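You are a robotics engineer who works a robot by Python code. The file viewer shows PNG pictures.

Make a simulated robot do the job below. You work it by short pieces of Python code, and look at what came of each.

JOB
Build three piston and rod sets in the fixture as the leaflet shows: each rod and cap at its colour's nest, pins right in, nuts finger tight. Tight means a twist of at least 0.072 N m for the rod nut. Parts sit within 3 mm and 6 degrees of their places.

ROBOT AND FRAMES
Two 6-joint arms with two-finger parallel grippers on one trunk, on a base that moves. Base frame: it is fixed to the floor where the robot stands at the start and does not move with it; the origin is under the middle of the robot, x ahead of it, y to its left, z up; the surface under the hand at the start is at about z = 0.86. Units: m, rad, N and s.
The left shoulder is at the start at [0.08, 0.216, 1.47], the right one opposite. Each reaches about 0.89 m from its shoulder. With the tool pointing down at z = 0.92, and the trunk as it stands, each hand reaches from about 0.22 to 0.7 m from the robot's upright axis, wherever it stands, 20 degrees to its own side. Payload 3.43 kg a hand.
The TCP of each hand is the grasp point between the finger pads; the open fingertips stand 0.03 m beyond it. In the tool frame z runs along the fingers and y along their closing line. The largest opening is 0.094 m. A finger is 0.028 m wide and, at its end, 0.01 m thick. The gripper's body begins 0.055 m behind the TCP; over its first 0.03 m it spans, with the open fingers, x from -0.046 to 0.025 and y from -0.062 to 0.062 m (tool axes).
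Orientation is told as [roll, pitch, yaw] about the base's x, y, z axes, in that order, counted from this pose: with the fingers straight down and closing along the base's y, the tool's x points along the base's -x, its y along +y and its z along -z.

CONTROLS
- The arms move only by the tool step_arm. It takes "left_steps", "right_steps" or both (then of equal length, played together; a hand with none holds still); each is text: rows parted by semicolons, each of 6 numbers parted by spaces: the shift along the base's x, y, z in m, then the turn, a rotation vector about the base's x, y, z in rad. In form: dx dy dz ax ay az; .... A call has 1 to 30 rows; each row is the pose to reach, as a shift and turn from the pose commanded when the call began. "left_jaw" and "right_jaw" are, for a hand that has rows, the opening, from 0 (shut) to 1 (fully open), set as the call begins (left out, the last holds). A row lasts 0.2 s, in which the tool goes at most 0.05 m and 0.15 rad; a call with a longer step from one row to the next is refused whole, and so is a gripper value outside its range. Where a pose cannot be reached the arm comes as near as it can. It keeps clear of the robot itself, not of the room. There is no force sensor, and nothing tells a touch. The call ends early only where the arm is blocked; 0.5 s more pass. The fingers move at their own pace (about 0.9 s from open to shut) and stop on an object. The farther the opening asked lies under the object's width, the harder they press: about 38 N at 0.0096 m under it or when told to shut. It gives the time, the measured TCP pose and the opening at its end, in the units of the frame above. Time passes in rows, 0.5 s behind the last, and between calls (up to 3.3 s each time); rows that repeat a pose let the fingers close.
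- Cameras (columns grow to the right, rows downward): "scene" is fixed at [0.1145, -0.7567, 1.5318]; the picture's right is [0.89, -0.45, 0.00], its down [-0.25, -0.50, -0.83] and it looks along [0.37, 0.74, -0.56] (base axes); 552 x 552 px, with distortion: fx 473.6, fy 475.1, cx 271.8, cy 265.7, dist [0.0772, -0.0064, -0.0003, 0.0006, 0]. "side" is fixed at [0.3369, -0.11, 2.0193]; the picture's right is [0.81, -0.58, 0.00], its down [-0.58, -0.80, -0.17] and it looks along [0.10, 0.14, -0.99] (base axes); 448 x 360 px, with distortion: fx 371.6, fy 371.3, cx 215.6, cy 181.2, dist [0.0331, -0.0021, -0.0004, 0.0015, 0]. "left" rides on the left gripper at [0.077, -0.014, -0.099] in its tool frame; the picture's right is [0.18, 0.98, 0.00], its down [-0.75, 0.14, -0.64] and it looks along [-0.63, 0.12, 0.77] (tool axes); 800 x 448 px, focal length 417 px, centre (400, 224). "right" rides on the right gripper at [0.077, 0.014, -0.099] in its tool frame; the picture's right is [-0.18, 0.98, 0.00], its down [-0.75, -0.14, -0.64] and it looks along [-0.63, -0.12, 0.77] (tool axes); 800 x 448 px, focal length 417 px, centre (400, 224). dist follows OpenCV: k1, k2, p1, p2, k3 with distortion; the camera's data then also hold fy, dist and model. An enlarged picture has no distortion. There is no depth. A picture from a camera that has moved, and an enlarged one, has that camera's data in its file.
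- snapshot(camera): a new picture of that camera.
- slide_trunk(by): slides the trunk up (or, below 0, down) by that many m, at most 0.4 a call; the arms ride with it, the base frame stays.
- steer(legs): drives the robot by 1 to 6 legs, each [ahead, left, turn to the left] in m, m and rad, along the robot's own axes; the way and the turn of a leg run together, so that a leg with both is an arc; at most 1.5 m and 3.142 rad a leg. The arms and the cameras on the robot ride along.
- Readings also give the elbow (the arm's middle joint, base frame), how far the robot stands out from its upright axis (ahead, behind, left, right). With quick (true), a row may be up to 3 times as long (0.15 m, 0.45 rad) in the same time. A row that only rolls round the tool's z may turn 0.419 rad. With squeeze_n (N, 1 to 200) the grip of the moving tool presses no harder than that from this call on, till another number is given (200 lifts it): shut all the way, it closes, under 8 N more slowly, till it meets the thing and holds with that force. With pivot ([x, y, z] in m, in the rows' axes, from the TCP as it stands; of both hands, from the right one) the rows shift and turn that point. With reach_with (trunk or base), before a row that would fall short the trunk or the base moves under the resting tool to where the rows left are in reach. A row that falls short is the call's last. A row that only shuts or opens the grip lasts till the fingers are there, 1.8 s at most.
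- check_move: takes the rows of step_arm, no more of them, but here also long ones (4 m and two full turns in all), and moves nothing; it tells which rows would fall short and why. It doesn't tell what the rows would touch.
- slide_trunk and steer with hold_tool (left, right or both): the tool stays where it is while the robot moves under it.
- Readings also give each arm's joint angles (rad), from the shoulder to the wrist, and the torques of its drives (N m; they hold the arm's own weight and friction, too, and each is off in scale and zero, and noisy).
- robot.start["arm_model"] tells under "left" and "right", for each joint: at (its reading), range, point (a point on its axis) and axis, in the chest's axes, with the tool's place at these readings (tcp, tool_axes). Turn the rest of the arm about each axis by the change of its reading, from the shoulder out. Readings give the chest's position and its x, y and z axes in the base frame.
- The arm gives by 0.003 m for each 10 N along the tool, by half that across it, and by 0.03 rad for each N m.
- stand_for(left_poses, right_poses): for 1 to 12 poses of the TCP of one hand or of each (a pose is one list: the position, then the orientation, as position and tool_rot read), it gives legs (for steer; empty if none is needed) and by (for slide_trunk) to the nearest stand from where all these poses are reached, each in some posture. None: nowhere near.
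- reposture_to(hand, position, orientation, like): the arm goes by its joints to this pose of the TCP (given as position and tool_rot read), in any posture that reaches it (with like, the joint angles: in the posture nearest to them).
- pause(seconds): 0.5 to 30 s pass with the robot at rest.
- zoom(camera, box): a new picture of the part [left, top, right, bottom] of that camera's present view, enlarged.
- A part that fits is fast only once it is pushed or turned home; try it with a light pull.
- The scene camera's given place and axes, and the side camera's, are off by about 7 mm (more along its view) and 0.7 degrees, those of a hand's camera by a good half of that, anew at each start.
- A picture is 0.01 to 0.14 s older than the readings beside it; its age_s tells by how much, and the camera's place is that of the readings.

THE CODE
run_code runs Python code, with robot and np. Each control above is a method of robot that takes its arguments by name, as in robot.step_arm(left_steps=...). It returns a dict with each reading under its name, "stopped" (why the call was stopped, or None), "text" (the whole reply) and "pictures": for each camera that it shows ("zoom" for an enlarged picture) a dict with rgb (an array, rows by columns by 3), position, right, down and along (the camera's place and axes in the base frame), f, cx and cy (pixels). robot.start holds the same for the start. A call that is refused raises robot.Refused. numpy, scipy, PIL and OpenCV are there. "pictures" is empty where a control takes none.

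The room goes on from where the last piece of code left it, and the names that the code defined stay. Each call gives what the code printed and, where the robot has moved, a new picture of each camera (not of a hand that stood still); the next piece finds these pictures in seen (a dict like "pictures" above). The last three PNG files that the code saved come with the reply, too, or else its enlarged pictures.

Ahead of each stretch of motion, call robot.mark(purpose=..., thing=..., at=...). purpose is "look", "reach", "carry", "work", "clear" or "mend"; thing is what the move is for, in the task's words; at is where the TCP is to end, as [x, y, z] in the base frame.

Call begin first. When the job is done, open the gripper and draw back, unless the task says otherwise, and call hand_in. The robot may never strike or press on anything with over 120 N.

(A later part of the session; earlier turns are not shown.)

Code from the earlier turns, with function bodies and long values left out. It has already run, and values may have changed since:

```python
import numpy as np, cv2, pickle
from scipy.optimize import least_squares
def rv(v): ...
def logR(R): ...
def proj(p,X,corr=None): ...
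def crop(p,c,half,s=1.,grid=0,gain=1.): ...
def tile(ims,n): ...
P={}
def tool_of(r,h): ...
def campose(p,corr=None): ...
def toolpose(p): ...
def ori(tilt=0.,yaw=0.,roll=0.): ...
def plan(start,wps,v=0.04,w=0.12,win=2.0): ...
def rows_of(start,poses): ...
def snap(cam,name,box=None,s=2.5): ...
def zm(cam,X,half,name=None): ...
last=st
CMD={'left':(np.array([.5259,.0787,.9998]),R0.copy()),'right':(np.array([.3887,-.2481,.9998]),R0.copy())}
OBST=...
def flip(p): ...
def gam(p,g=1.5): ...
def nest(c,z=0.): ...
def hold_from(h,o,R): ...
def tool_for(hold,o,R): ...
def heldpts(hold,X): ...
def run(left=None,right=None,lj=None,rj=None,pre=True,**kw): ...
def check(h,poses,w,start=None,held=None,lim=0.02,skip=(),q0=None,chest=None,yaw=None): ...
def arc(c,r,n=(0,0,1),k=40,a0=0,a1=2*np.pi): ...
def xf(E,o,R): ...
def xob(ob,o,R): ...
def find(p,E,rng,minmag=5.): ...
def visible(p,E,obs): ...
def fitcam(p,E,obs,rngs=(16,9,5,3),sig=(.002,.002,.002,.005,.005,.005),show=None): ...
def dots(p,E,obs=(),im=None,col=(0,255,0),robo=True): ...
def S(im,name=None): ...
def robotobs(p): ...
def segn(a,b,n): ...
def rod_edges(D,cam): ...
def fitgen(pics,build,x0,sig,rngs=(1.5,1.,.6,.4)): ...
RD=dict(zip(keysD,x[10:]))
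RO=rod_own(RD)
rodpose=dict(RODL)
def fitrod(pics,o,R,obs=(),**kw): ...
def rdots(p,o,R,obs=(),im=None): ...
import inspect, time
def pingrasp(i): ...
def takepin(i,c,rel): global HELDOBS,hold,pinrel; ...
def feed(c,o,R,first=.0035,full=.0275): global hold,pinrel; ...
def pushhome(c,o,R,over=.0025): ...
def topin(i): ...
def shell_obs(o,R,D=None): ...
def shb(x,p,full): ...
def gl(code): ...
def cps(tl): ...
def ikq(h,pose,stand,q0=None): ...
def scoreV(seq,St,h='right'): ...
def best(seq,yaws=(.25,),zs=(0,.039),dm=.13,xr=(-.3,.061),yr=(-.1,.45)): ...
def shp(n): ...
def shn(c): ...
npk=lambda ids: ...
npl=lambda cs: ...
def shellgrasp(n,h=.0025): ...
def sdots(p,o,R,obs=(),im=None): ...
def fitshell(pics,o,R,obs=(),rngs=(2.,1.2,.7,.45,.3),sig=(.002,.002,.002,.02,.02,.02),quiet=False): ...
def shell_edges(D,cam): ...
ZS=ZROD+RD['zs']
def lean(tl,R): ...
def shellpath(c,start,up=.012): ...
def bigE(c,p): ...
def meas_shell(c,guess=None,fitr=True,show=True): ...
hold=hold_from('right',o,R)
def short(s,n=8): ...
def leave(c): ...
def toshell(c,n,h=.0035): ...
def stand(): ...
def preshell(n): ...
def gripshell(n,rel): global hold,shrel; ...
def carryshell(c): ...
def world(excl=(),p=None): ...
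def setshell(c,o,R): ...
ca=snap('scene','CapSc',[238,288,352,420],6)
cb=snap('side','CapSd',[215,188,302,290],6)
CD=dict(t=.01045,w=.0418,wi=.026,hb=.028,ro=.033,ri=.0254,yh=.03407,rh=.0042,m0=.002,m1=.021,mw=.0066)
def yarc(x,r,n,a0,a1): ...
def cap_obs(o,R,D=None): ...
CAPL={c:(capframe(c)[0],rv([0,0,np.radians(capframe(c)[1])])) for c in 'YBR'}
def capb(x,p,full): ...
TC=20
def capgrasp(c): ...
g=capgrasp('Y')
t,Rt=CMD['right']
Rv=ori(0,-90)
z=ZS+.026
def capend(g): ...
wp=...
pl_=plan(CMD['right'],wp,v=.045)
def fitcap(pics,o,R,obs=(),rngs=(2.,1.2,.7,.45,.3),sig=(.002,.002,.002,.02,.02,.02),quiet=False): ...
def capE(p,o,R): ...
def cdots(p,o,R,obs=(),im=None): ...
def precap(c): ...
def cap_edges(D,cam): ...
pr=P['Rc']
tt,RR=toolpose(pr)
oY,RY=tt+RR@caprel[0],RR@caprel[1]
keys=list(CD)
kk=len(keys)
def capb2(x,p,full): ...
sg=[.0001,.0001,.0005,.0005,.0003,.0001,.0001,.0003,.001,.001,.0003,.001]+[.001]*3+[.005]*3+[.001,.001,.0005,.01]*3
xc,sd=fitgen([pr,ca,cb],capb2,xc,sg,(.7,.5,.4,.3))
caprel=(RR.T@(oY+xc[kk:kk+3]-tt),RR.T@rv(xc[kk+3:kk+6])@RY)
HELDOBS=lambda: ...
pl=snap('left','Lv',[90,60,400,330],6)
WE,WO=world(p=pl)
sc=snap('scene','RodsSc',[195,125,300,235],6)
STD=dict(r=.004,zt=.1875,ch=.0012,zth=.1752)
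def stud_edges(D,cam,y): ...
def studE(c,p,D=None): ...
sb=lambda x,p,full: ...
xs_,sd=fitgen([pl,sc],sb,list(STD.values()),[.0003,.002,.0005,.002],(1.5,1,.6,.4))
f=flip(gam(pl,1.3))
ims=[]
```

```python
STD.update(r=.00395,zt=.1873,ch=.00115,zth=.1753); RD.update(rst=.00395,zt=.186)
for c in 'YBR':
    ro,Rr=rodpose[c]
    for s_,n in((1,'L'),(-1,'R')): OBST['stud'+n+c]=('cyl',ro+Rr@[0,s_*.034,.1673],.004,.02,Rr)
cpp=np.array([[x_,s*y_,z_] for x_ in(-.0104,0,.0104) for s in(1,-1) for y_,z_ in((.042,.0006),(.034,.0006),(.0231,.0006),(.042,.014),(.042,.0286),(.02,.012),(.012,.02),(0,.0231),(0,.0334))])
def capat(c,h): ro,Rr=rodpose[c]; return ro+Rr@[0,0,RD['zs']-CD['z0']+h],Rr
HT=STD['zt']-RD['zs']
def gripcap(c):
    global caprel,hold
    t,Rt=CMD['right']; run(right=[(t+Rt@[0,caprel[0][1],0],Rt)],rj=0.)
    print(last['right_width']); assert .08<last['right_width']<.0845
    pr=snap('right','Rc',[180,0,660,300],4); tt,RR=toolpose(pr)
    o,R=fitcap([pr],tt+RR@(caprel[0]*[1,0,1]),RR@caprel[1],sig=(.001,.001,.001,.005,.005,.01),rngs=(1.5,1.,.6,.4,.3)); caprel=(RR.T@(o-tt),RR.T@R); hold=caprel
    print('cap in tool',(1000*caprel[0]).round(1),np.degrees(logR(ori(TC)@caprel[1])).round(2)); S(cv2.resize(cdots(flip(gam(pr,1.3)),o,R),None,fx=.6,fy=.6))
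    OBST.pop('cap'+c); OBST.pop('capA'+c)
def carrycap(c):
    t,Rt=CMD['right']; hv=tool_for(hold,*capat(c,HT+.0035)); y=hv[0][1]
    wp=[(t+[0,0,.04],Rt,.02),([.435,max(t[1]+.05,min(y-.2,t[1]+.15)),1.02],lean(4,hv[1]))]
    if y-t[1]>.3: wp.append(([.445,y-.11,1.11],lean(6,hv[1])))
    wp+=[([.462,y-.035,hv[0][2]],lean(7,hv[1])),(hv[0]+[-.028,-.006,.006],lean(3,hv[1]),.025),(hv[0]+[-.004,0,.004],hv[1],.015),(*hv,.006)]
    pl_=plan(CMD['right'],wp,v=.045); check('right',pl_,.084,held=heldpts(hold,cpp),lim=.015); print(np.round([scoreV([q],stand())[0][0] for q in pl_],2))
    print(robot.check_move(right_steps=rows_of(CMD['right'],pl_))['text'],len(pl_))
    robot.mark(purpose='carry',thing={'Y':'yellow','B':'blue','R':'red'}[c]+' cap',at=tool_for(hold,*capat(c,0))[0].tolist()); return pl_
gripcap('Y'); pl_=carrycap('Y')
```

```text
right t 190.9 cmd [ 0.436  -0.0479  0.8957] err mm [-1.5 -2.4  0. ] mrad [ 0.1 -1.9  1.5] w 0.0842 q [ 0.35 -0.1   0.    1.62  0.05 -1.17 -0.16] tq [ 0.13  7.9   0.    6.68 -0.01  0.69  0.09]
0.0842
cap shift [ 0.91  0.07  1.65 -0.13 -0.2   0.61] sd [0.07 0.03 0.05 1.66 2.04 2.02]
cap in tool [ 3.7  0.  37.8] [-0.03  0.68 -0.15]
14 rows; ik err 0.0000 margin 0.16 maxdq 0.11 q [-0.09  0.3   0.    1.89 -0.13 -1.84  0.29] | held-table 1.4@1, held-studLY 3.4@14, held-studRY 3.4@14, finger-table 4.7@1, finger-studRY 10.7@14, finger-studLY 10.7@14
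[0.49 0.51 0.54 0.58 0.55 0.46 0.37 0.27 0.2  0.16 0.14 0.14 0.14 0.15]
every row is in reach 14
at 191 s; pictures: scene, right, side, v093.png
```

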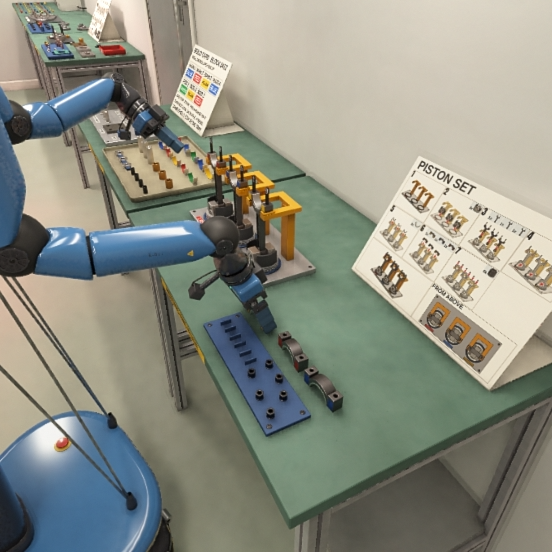

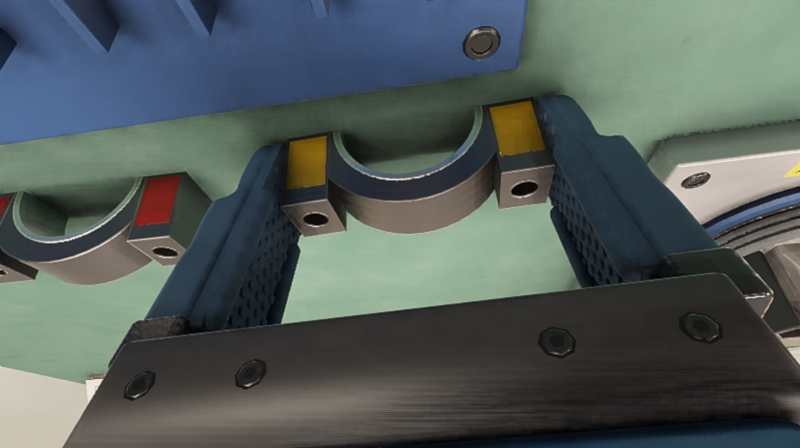

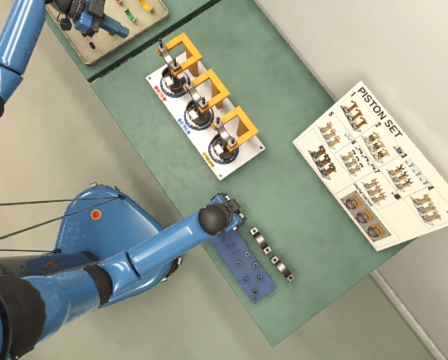

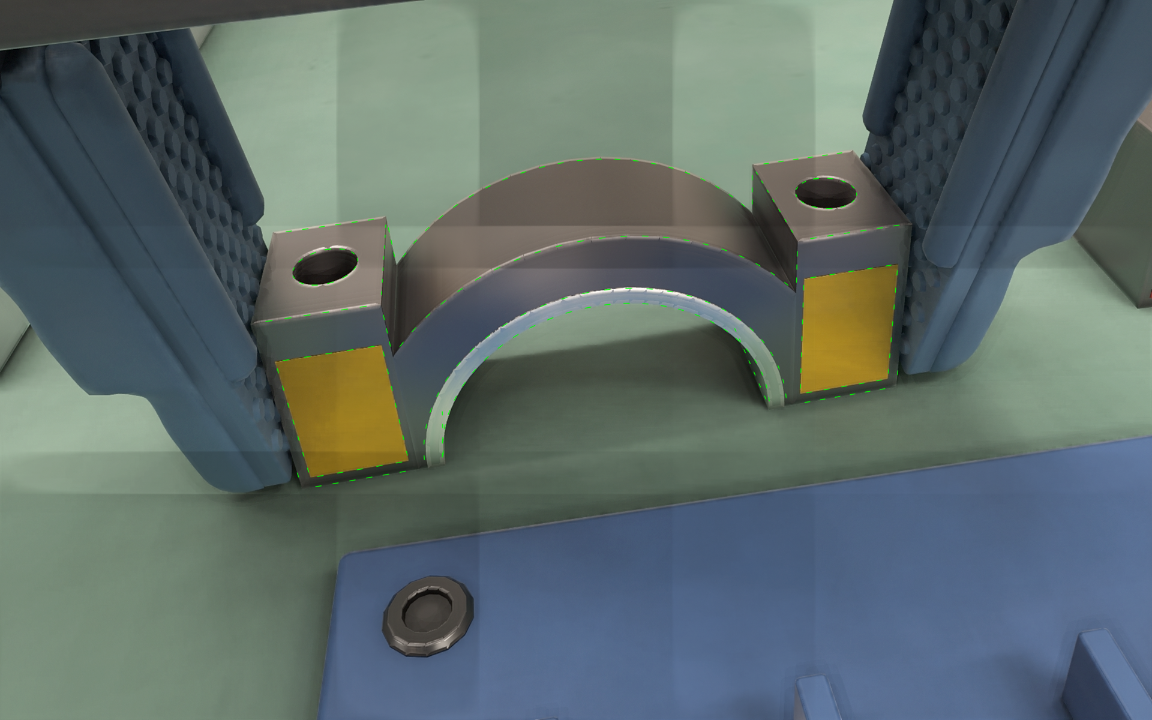

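```python
run(right=pl_)
cappose={}
_w2=world
def world(excl=(),p=None):
    E,O=_w2(excl,p)
    for k,(o,R) in cappose.items():
        if 'cap'+k in excl: continue
        O=O+cap_obs(o,R)
        if p is not None: E=np.vstack([E,capE(p,o,R)])
    return E,O
LH={'Y':((160,205),2),'B':((215,275),1.5),'R':((320,410),1)}
def meas_cap(c,guess=None,fitr=True,show=True):
    t,Rt=CMD['right']; o,R=guess or (t+Rt@hold[0],Rt@hold[1]); X=rodpose[c][0]+[0,0,.17]
    pr=snap('right','Rv',[100,0,740,300],3); WE,WO=world(p=pr); fitcam(pr,WE,WO+cap_obs(o,R),rngs=(20,12,8,5,3)); tt,RR=toolpose(pr)
    if guess is None: o,R=tt+RR@caprel[0],RR@caprel[1]
    pl=snap('left','Lv',[60,60,400,345],5); WE,WO=world(p=pl); fitcam(pl,WE,WO+cap_obs(o,R),rngs=(25,14,8,5,3,2))
    sc=zm('scene',X,.06)
    if fitr:
        WO=world(['rod'+c])[1]+cap_obs(o,R); rodpose[c]=fitrod([pr,pl,sc],*rodpose[c],obs=WO,sig=(.0005,.0005,.0002,.002,.004,.005),rngs=(1.2,.7,.4),cen=(0,0,.135))
    WO=world(['cap'+c])[1]; o,R=fitcap([pr,pl,sc],o,R,WO,rngs=(1.5,.9,.55,.35),sig=(.001,.001,.001,.01,.01,.01))
    ro,Rr=rodpose[c]; rel=lambda X:1000*(Rr.T@(X-ro)-[0,0,RD['zs']])
    print('foot centre',rel(o+R@[0,0,CD['z0']]).round(2),'holes L',(rel(o+R@[0,.034,CD['z0']])-[0,34,0]).round(2),'R',(rel(o+R@[0,-.034,CD['z0']])+[0,34,0]).round(2),'turn',np.degrees(logR(Rr.T@R)).round(2),'in tool',(1000*RR.T@(o-tt)).round(1),'| rod',(1000*(ro+Rr@[0,0,RD['zs']]-nest(c,ZS))).round(1),np.degrees(logR(Rr)).round(2))
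    if show:
        ims=[]
        for q,half,s_ in((flip(gam(pr,1.3)),(450,360),.9),(flip(gam(pl,1.3)),{'Y':(190,215),'B':(255,290),'R':(380,430)}[c],{'Y':1.5,'B':1.12,'R':.75}[c]),(gam(sc,1.3),(190,215),1.5)):
            a=crop(q,proj(q,o+[0,0,-.002]),half,s_); ims.append(cdots(a,o,R,WO,im=rdots(a,ro,Rr,world(['rod'+c,'cap'+c])[1]+cap_obs(o,R))))
        h=max(i.shape[0] for i in ims); S(np.hstack([np.pad(i,((0,h-i.shape[0]),(0,0),(0,0))) for i in ims]))
    return o,R
o,R=meas_cap('Y')
```

```text
right t 193.9 cmd [0.5197 0.1192 1.1311] err mm [-0.3 -2.1 -1.7] mrad [ 2.4 -7.8 -4.4] w 0.0842 q [-0.09  0.29  0.    1.9  -0.13 -1.83  0.29] tq [-0.12 13.45 -0.07  6.34 -0.26  0.76  0.08]
fitcam n 455 med 0.84 true-read [ -1.4  -1.2  -0.2   5.3 -10.5   3.9] true-cmd [ -2.2  -2.7  -1.8   8.6 -18.1  -0.2] sd [0.1 0.1 0.2 0.7 1.4 0.8]
fitcam n 1237 med 0.70 true-read [-0.3  1.7 -0.1  0.1 -0.1 -2.7] true-cmd [ 0.7  1.4 -0.6  0.9 -0.8 -0.3] sd [0.2 0.2 0.1 0.2 0.5 0.4]
rod shift [0.04 0.08 0.02 2.18 1.   0.32] sd [0.03 0.03 0.05 1.18 0.62 1.05]
cap shift [ 0.38 -0.01 -0.17 -0.09 -3.04  0.13] sd [0.08 0.04 0.04 1.66 2.86 2.19]
foot centre [-1.28 -2.41 41.1 ] holes L [-1.27 -2.41 41.32] R [-1.3  -2.41 40.89] turn [ 0.37 -1.27 -0.03] in tool [ 3.4  0.  38.1] | rod [ 0.  -0.7  0.1] [ 0.01 -0.07 -0.2 ]
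at 194 s; pictures: scene, right, side, v094.png
```

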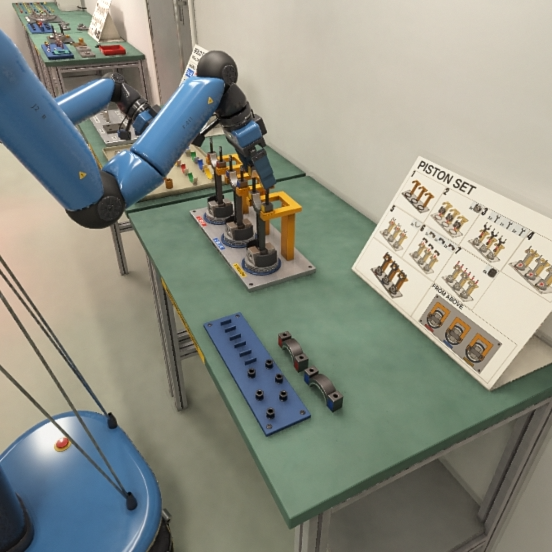

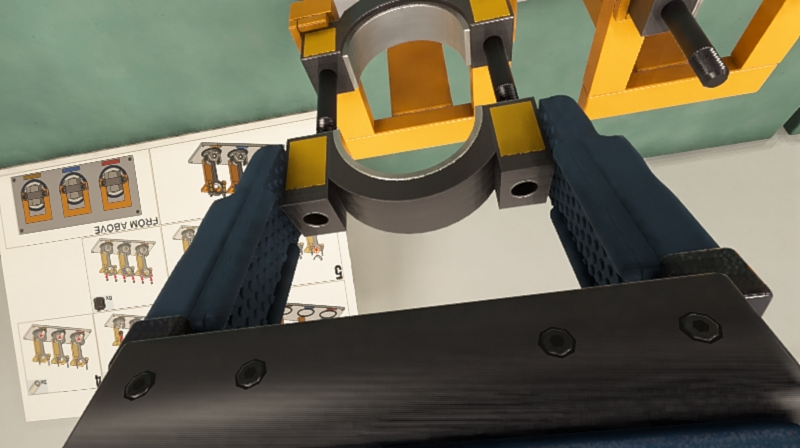

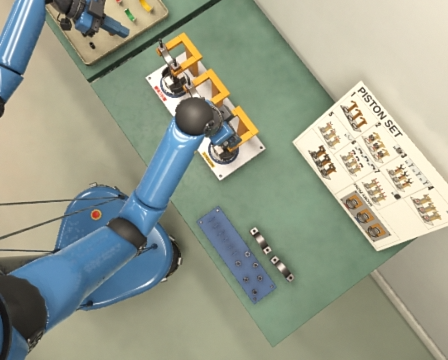

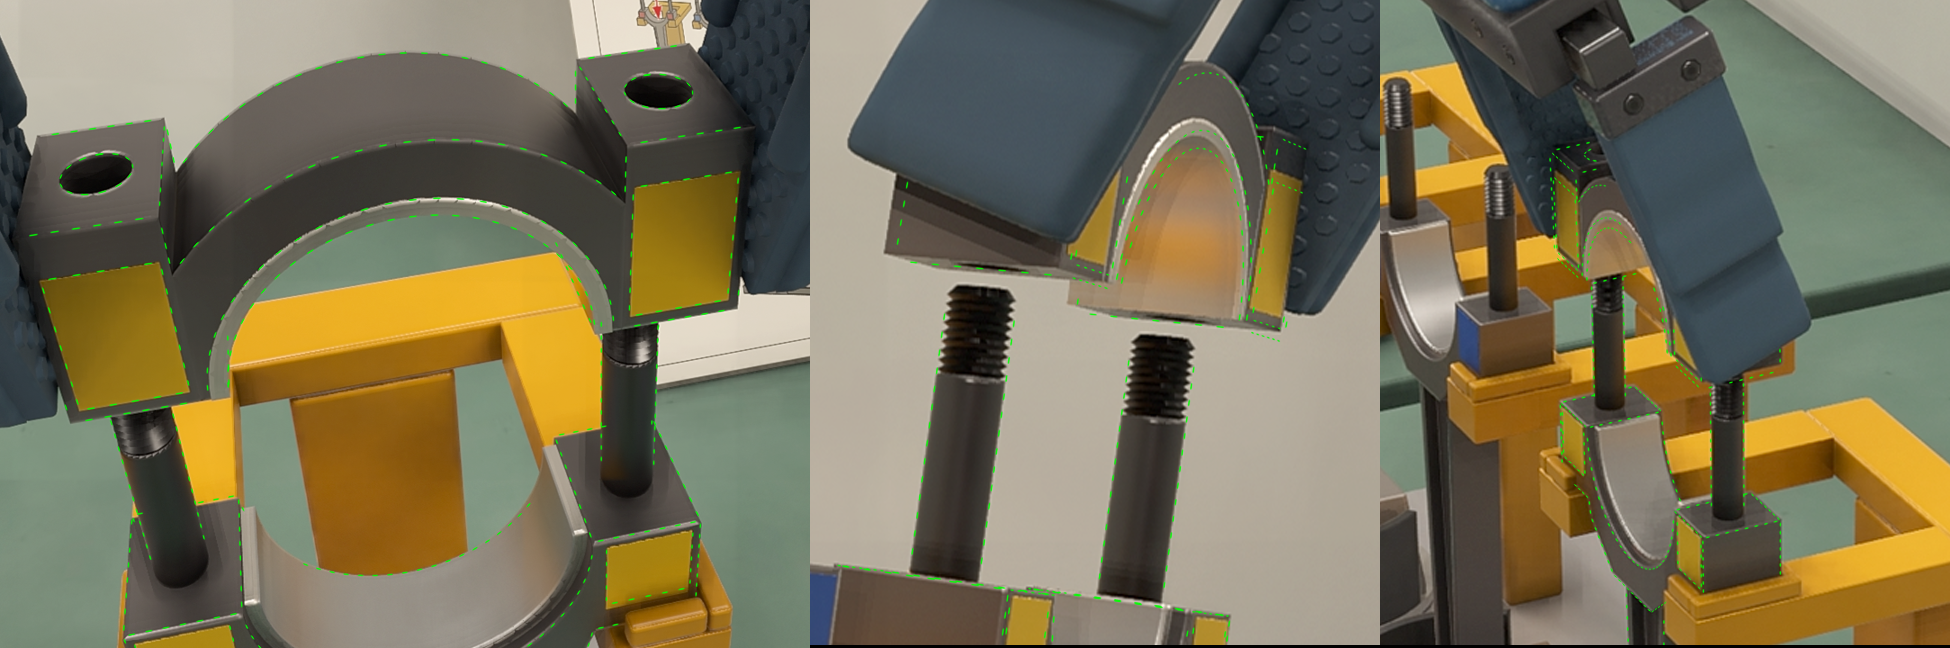

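```python
def meas_cap(c,guess=None,fitr=True,show=True,rngs=(3,2,1.2,.7,.45,.35)):
    global caprel
    tt,RR=tool_of(last,'right'); t,Rt=CMD['right']; o,R=guess or ((t+tt)/2+Rt@hold[0],Rt@hold[1]); X=rodpose[c][0]+[0,0,.17]
    pl=snap('left','Lv',[60,60,400,345],5); WE,WO=world(p=pl); fitcam(pl,WE,WO+cap_obs(o,R),rngs=(25,14,8,5,3,2))
    sc=zm('scene',X,.06)
    if fitr:
        WO=world(['rod'+c])[1]+cap_obs(o,R); rodpose[c]=fitrod([pl,sc],*rodpose[c],obs=WO,sig=(.0005,.0005,.0002,.002,.004,.005),rngs=(1.2,.7,.4),cen=(0,0,.135))
    WO=world(['cap'+c])[1]; o,R=fitcap([pl,sc],o,R,WO,rngs=rngs,sig=(.002,.002,.002,.01,.01,.01))
    ro,Rr=rodpose[c]; rel=lambda X:1000*(Rr.T@(X-ro)-[0,0,RD['zs']])
    def rep(o,R): print('foot centre',rel(o+R@[0,0,CD['z0']]).round(2),'holes L',(rel(o+R@[0,.034,CD['z0']])-[0,34,0]).round(2),'R',(rel(o+R@[0,-.034,CD['z0']])+[0,34,0]).round(2),'turn',np.degrees(logR(Rr.T@R)).round(2))
    rep(o,R)
    pr=snap('right','Rv',[100,0,740,300],3); tt,RR=toolpose(pr); WE,WO2=world(['cap'+c],p=pr)
    pr['err']=np.r_[o-(tt+RR@caprel[0]),logR(R@(RR@caprel[1]).T)*.3]; fitcam(pr,WE,WO2+cap_obs(o,R),rngs=(10,7,5,3)); tt,RR=toolpose(pr)
    o3,R3=fitcap([pr],tt+RR@caprel[0],RR@caprel[1],WO,rngs=(1.,.6,.35),sig=(.001,.001,.001,.005,.005,.005),quiet=True); print('own camera:',end=' '); rep(o3,R3)
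    print('rod',(1000*(ro+Rr@[0,0,RD['zs']]-nest(c,ZS))).round(1),np.degrees(logR(Rr)).round(2),'in tool',(1000*RR.T@(o3-tt)).round(1))
    if show:
        ims=[]
        for q,half,s_ in((flip(gam(pr,1.3)),(450,360),.9),(flip(gam(pl,1.3)),{'Y':(190,215),'B':(255,290),'R':(380,430)}[c],{'Y':1.5,'B':1.12,'R':.75}[c]),(gam(sc,1.3),(190,215),1.5)):
            a=crop(q,proj(q,o+[0,0,-.002]),half,s_); ims.append(cdots(a,o,R,WO,im=rdots(a,ro,Rr,world(['rod'+c,'cap'+c])[1]+cap_obs(o,R))))
        h=max(i.shape[0] for i in ims); S(np.hstack([np.pad(i,((0,h-i.shape[0]),(0,0),(0,0))) for i in ims]))
    return o,R,o3,R3
o,R,o3,R3=meas_cap('Y',guess=(o+[.0016,.0008,.0015],rv([0,.01,0])@R))
```

```text
fitcam n 1233 med 0.70 true-read [-0.5  1.8 -0.   0.3  0.1 -2.2] true-cmd [ 0.5  1.5 -0.6  1.1 -0.6  0.2] sd [0.2 0.2 0.1 0.2 0.5 0.4]
rod shift [ 0.03  0.06  0.01 -0.17  0.01 -0.11] sd [0.03 0.09 0.05 1.2  0.66 1.14]
cap shift [-1.23 -0.38 -0.23 -7.81  7.09 -6.13] sd [0.08 0.15 0.07 2.26 4.96 1.96]
foot centre [-0.93 -2.06 42.36] holes L [-0.71 -2.06 42.31] R [-1.15 -2.05 42.4 ] turn [-0.08 -0.29 -0.37]
fitcam n 472 med 0.79 true-read [-1.  -1.   0.2  4.5 -6.4  4. ] true-cmd [ -1.8  -2.6  -1.4   7.7 -14.   -0.2] sd [0.1 0.1 0.2 0.7 1.5 0.7]
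own camera: foot centre [-1.39 -2.34 41.6 ] holes L [-1.4  -2.34 41.81] R [-1.39 -2.34 41.4 ] turn [ 0.35 -0.87  0.01]
rod [ 0.  -0.7  0.1] [ 0.   -0.07 -0.21] in tool [ 3.7  0.  37.8]
at 194 s; pictures: v095.png
```

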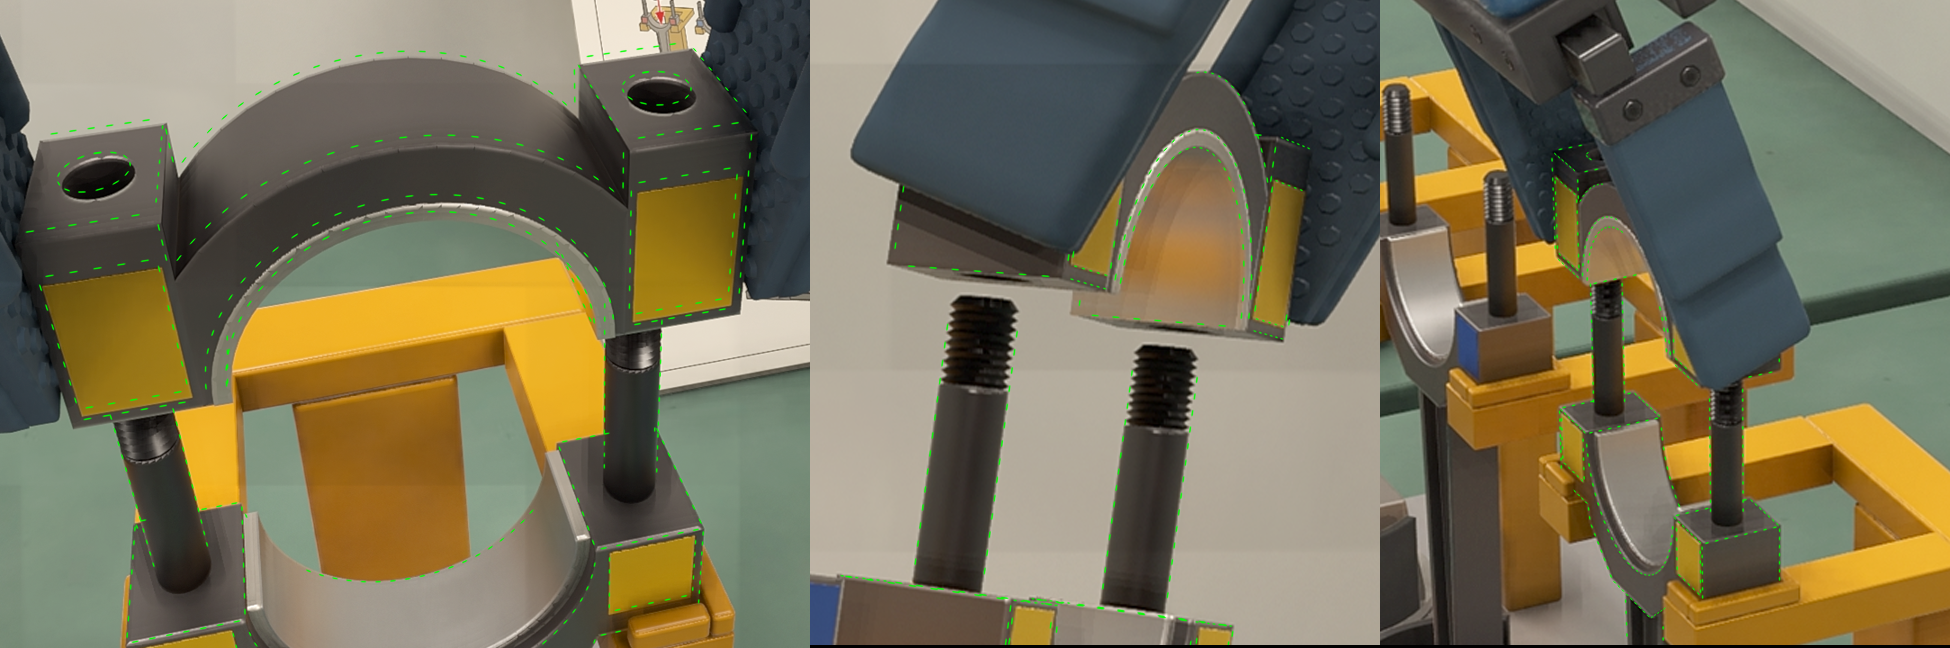

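```python
def joint(pics,build,x0,sig,rngs=(1.2,.8,.5,.35),csig=(.002,.002,.002,.005,.005,.005)):
    "build(x,p,full) -> edges, hiders; the cameras' poses are fitted along"
    n=len(x0); hc=[p['cam'] in('left','right') for p in pics]
    X0=np.r_[x0,np.zeros(6*len(pics))]; SG=np.r_[sig,np.concatenate([csig if h else (.0004,)*3+(1e-5,)*3 for h in hc])]
    x=np.r_[x0,np.concatenate([p['err'] if h else np.zeros(6) for p,h in zip(pics,hc)])]
    def ed(x,i,full):
        p=pics[i]; e=x[n+6*i:n+6*i+6]
        if hc[i]: p['err']=e.copy()
        W,O=build(x[:n],p,full)
        return (W if hc[i] else W+np.r_[e[:3],0,0,0]),O
    for rng in rngs:
        Dd=[]
        for i,p in enumerate(pics):
            W,O=ed(x,i,True); ok=visible(p,W,O+robotobs(p))
            if ok.sum()<2: continue
            k=abs(p['f'])*1e-3/np.median(np.linalg.norm(W[ok,:3]-campose(p)[0],axis=1)); rr=max(2.,rng*k); Dd.append((i,ok,*find(p,W[ok],rr),max(1.,rr/3)))
        def f(x):
            out=[]
            for i,ok,uv,N,w,s in Dd: W=ed(x,i,False)[0][ok,:3]; out.append(w*((proj(pics[i],W)-uv)*N).sum(1)/s)
            return np.concatenate(out+[(x-X0)/SG*1.5])
        s_=least_squares(f,x,x_scale=1e-3,loss='cauchy',max_nfev=10); x=s_.x
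    for i in range(len(pics)): ed(x,i,False)
    return x[:n],np.sqrt(np.diag(np.linalg.inv(s_.jac.T@s_.jac)))[:n]*1.5,x[n:].reshape(-1,6)
def capjoint(c,o,R,pics):
    ro,Rr=rodpose[c]; cen=np.array([0,0,.15]); c0=ro+Rr@cen; Ew={};Er={};Ec={}
    for p in pics:
        cam=campose(p)[0]; Ew[id(p)]=world(['rod'+c,'cap'+c],p)[0]; cr=Rr.T@(cam-ro); e=rod_edges(RD,cr); e=e[e[:,2]<.1485]
        Er[id(p)]=np.vstack([e]+[stud_edges(STD,cr,s*RD['ys']) for s in(1,-1)]); Ec[id(p)]=cap_edges(CD,R.T@(cam-o))
    O0=world(['rod'+c,'cap'+c])[1]
    def poses(x): Q=rv(x[3:6])@Rr; return (c0+x[:3]-Q@cen,Q),(o+x[6:9],rv(x[9:12])@R)
    def build(x,p,full):
        a,b=poses(x); return np.vstack([Ew[id(p)],xf(Er[id(p)],*a),xf(Ec[id(p)],*b)]),(O0+[xob(q,*a) for q in RO]+cap_obs(*b) if full else [])
    x,sd,ce=joint(pics,build,np.zeros(12),[.0005,.0005,.0002,.002,.003,.004,.002,.002,.002,.01,.01,.01])
    rodpose[c],(o,R)=poses(x); ro,Rr=rodpose[c]; rel=lambda X:1000*(Rr.T@(X-ro)-[0,0,RD['zs']])
    print('JOINT foot',rel(o+R@[0,0,CD['z0']]).round(2),'holes L',(rel(o+R@[0,.034,CD['z0']])-[0,34,0]).round(2),'R',(rel(o+R@[0,-.034,CD['z0']])+[0,34,0]).round(2),'turn',np.degrees(logR(Rr.T@R)).round(2),'rod',(1000*(ro+Rr@[0,0,RD['zs']]-nest(c,ZS))).round(1),np.degrees(logR(Rr)).round(2)); print((1000*ce).round(1).tolist())
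    ims=[]; pr,pl,sc=pics
    for q,half,s_ in((flip(gam(pr,1.3)),(450,360),.9),(flip(gam(pl,1.3)),{'Y':(190,215),'B':(255,290),'R':(380,430)}[c],{'Y':1.5,'B':1.12,'R':.75}[c]),(gam(sc,1.3),(190,215),1.5)):
        a=crop(q,proj(q,o+[0,0,-.002]),half,s_); ims.append(dots(a,*build(x,{'right':pr,'left':pl,'scene':sc}[q['cam']],True)))
    h=max(i.shape[0] for i in ims); S(np.hstack([np.pad(i,((0,h-i.shape[0]),(0,0),(0,0))) for i in ims]))
    return o,R
pr,pl=P['Rv'],P['Lv']; sc=zm('scene',rodpose['Y'][0]+[0,0,.17],.06)
pr['err']=pr['err']+np.r_[o-o3,0,.004,0]*.8
t0=time.time(); oj,Rj=capjoint('Y',o,R,[pr,pl,sc]); print(time.time()-t0)
```

```text
JOINT foot [-1.1  -2.16 42.27] holes L [-0.81 -2.16 42.32] R [-1.38 -2.16 42.22] turn [ 0.08 -0.42 -0.48] rod [ 0.3 -0.1  0.1] [-0.03 -0.02 -0.03]
[[-0.1, -0.1, 1.0, -0.4, 2.5, -1.0], [-2.0, 2.8, 0.2, 0.6, 0.7, 1.4], [0.2, 0.4, -0.3, 0.0, 0.0, 0.0]]
4.00109076499939
at 194 s; pictures: v096.png
```

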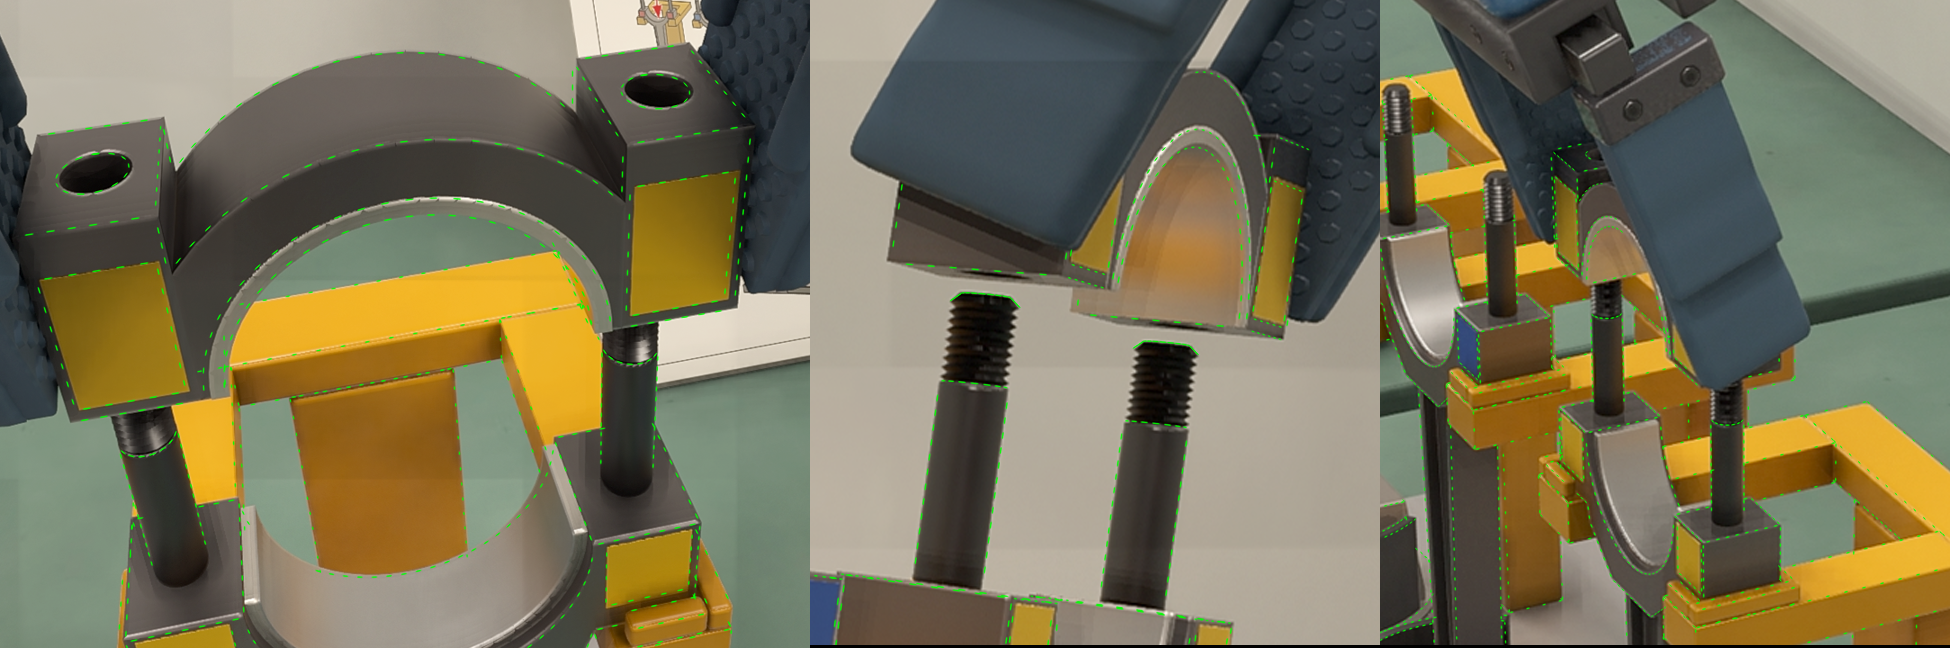

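```python
def meas_cap(c,guess=None,rngs=(2.5,1.5,.9,.55)):
    global caprel,hold
    tt,RR=tool_of(last,'right'); t,Rt=CMD['right']; o,R=guess or (t+Rt@hold[0],Rt@hold[1]); X=rodpose[c][0]+[0,0,.17]
    pl=snap('left','Lv',[60,60,400,345],5); WE,WO=world(p=pl); fitcam(pl,WE,WO+cap_obs(o,R),rngs=(25,14,8,5,3,2))
    sc=zm('scene',X,.06); WO=world(['cap'+c])[1]; o,R=fitcap([pl,sc],o,R,WO,rngs=rngs,sig=(.002,.002,.002,.01,.01,.01))
    pr=snap('right','Rv',[100,0,740,300],3); tt,RR=toolpose(pr)
    if guess is None: pr['err']=np.r_[o-(tt+RR@caprel[0]),0,0,0]
    WE,WO2=world(['cap'+c],p=pr); fitcam(pr,np.vstack([WE,capE(pr,o,R)]),WO2+cap_obs(o,R),rngs=(12,8,5))
    o,R=capjoint(c,o,R,[pr,pl,sc])
    if guess is None: tt,RR=toolpose(pr); caprel=(RR.T@(o-tt),RR.T@R); hold=hold_from('right',o,R)
    return o,R
tt,RR=toolpose(pr); caprel=(RR.T@(oj-tt),RR.T@Rj); hold=hold_from('right',oj,rv([0,0,.002])@Rj)
a=tool_for(hold,*capat('Y',HT+.002)); b=tool_for(hold,*capat('Y',HT+.001)); print(b[0]-CMD['right'][0])
run(right=[a,b])
o,R=meas_cap('Y')
```

```text
[ 0.0014  0.0021 -0.0018]
right t 194.7 cmd [0.521  0.1213 1.1293] err mm [-0.4 -0.  -0.3] mrad [-2.8 -9.2 -2.2] w 0.0842 q [-0.1   0.29  0.    1.88 -0.13 -1.83  0.29] tq [ 0.46 14.45 -0.09  6.06 -0.18  0.74  0.07]
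fitcam n 1225 med 0.68 true-read [-1.5  2.5  0.1  0.4  1.1  0.7] true-cmd [-0.5  2.2 -0.4  1.1  0.4  3.1] sd [0.2 0.2 0.1 0.2 0.5 0.4]
cap shift [ 0.1   0.83  0.28 -7.97 -0.26  0.73] sd [0.08 0.16 0.07 2.17 4.54 1.86]
fitcam n 716 med 0.35 true-read [ 0.1 -0.8  0.5 -0.5  1.2 -0.5] true-cmd [-0.7 -0.6 -0.5 -3.4 -7.6 -1.7] sd [0.1 0.  0.1 0.5 0.8 0.7]
JOINT foot [ 0.08  0.93 40.68] holes L [ 0.04  0.93 40.49] R [ 0.13  0.93 40.87] turn [-0.33 -0.13  0.07] rod [ 0.3 -0.1  0. ] [-0.06 -0.02 -0.03]
[[0.0, -0.7, 0.4, -0.7, 0.4, -1.0], [-1.9, 2.8, 0.2, 0.5, 1.2, 1.4], [0.2, 0.7, -0.3, 0.0, 0.0, 0.0]]
at 195 s; pictures: scene, right, side, v097.png
```

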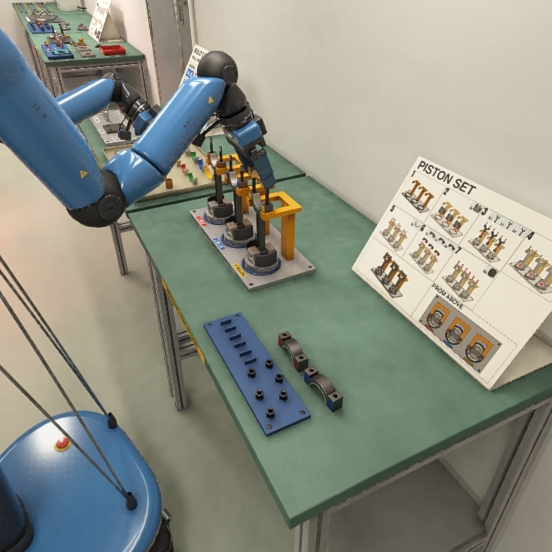

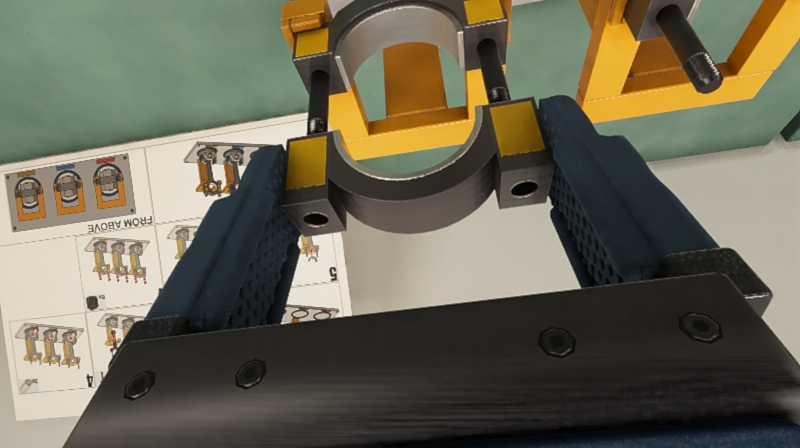

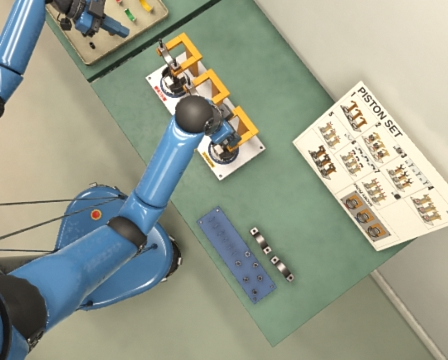

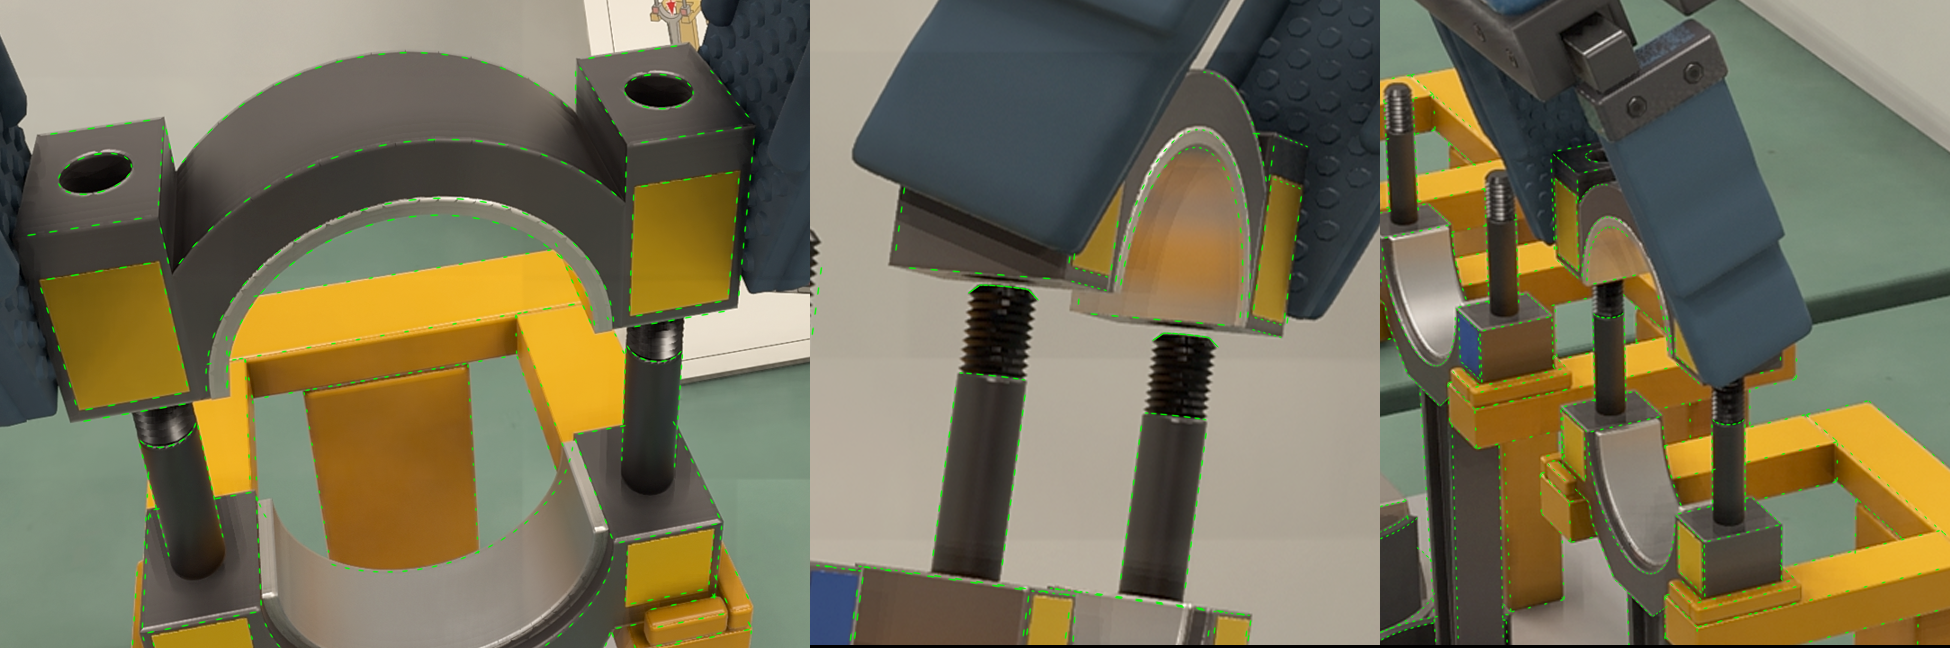

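```python
t,Rt=CMD['right']; d=np.array([-.0001,-.00045,0])
run(right=[(t+d+[0,0,-z_],Rt) for z_ in(.0004,.002,.004,.006)])
o,R=meas_cap('Y')
```

```text
right t 196.0 cmd [0.5209 0.1209 1.1233] err mm [-0.5 -1.1 -0.7] mrad [ -3.7 -10.2  -2.6] w 0.0842 q [-0.1   0.28  0.    1.88 -0.13 -1.81  0.29] tq [-0.19 13.78 -0.05  6.01 -0.02  0.83  0.09]
fitcam n 1236 med 0.69 true-read [-1.6  2.3  0.2  0.5  1.   0.5] true-cmd [-0.6  2.2 -0.3  1.2  0.4  2.9] sd [0.2 0.2 0.1 0.2 0.5 0.4]
cap shift [-0.04 -0.91  1.09 -1.26  1.53 -1.11] sd [0.08 0.16 0.07 2.2  4.66 1.97]
fitcam n 732 med 0.40 true-read [ 0.3 -0.9  1.3  1.1  0.7  0.9] true-cmd [-0.8 -1.4  0.5 -2.  -8.5 -1.5] sd [0.1 0.  0.1 0.6 0.8 0.7]
JOINT foot [-0.07 -0.27 35.67] holes L [-0.06 -0.27 35.5 ] R [-0.07 -0.27 35.85] turn [-0.29 -0.16 -0.  ] rod [ 0.4 -0.1  0.1] [-0.08 -0.03 -0.01]
[[0.2, -0.7, 1.3, 0.4, -0.2, -0.1], [-1.9, 2.6, 0.3, 0.6, 1.1, 1.2], [0.2, 0.5, -0.3, 0.0, 0.0, 0.0]]
at 196 s; pictures: scene, right, side, v098.png
```

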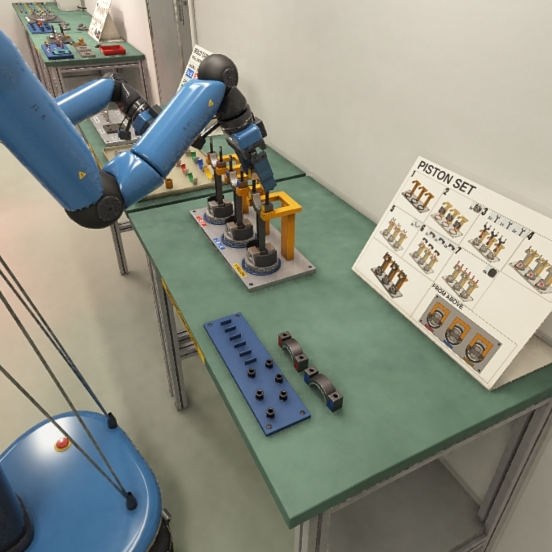

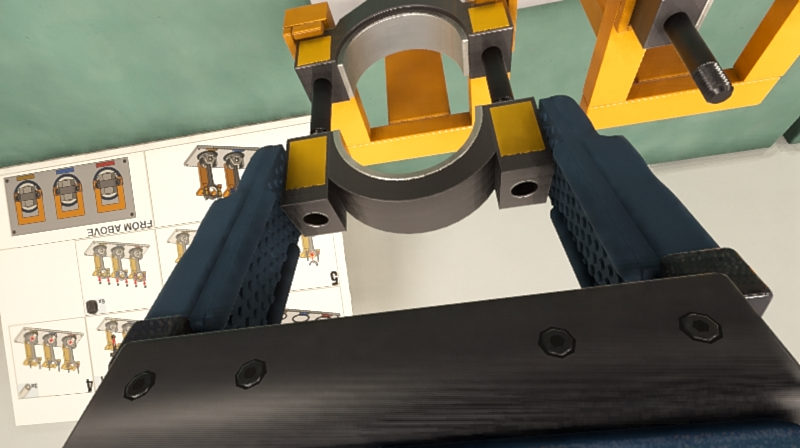

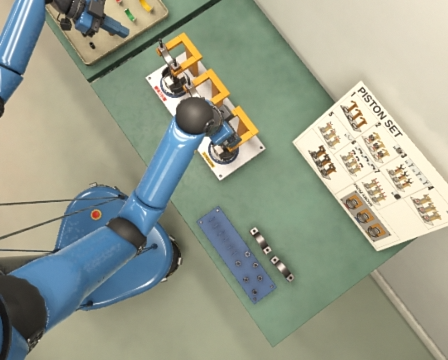

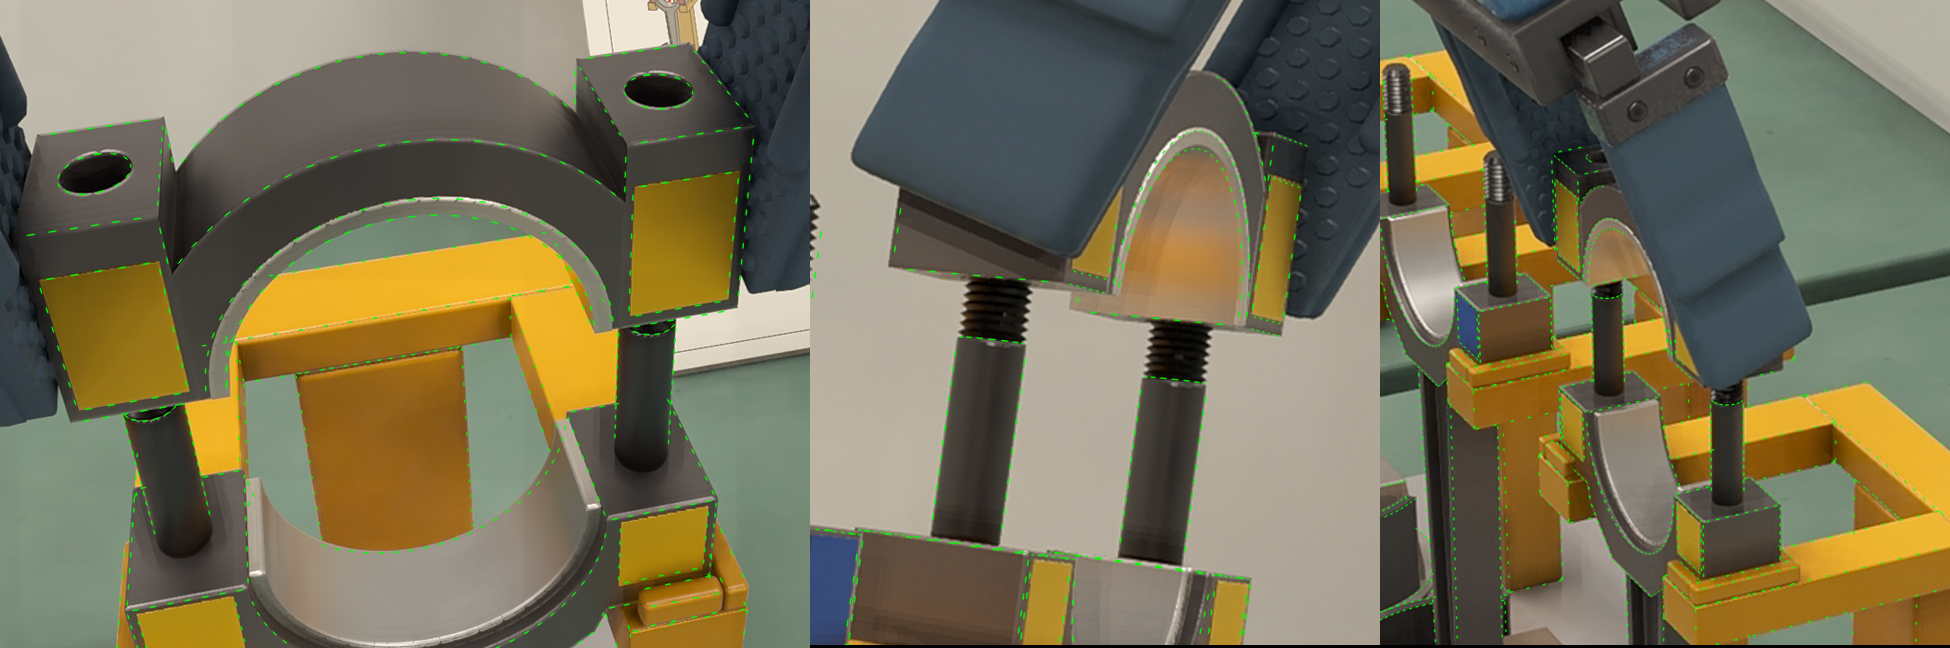

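```python
def lowercap(c,o,R,press=.002):
    ro,Rr=rodpose[c]; h=(Rr.T@(o+R@[0,0,CD['z0']]-ro))[2]-RD['zs']; e0=(tool_of(last,'right')[0]-CMD['right'][0])[2]
    t,Rt=CMD['right']; Q=rv(-.7*logR(R@Rr.T)); st=(o+Q@(t-o),Q@Rt)
    run(right=plan(CMD['right'],[(st[0]+[0,0,-.019],st[1],.0065)]))
    e=(tool_of(last,'right')[0]-CMD['right'][0])[2]-e0; print('lag',e)
    if e>.0035: print('HELD UP'); return False
    run(right=plan(CMD['right'],[(st[0]+[0,0,-h+.003],st[1],.0065),(st[0]+[0,0,-h-press],st[1],.003)])); return True
lowercap('Y',o,R)
o,R=meas_cap('Y',guess=capat('Y',0))
```

```text
right t 197.1 cmd [0.521  0.1207 1.1043] err mm [-2.  -2.2  0.4] mrad [-3.6 -1.1 -0.2] w 0.0842 q [-0.09  0.27  0.    1.84 -0.12 -1.77  0.29] tq [ 0.73 13.55 -0.06  6.18 -0.22  0.84  0.05]
lag 0.00107711207125738
right t 198.4 cmd [0.521  0.1207 1.0857] err mm [-1.1 -1.9  2.8] mrad [-0.8 -6.1 -2.2] w 0.0842 q [-0.09  0.25  0.    1.81 -0.12 -1.72  0.3 ] tq [ 0.3  10.44 -0.06  4.17 -0.04  0.52  0.08]
fitcam n 1140 med 0.69 true-read [-0.4  3.2 -0.4 -0.6  0.6 -0.4] true-cmd [-1.3  2.1  0.1  1.2 -0.5  2.6] sd [0.3 0.2 0.1 0.2 0.6 0.5]
cap shift [-0.31 -0.28  0.52  0.63  3.19 -0.14] sd [0.1  0.18 0.08 2.34 5.54 2.29]
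fitcam n 691 med 0.46 true-read [ 0.7 -0.2  0.   1.   0.2 -0. ] true-cmd [-1.  -1.3  3.   0.3 -5.8 -1.4] sd [0.1 0.  0.1 0.6 1.1 0.7]
JOINT foot [-0.19 -0.14  0.51] holes L [-0.19 -0.14  0.5 ] R [-0.2  -0.14  0.52] turn [-0.02  0.14 -0.01] rod [0.3 0.  0. ] [-0.04 -0.15 -0.01]
[[0.8, 0.0, -0.1, -0.3, 0.7, -1.2], [-0.9, 3.6, -0.3, -0.3, 0.4, 0.8], [0.3, 0.8, -0.4, 0.0, 0.0, 0.0]]
at 198 s; pictures: scene, right, side, v099.png
```

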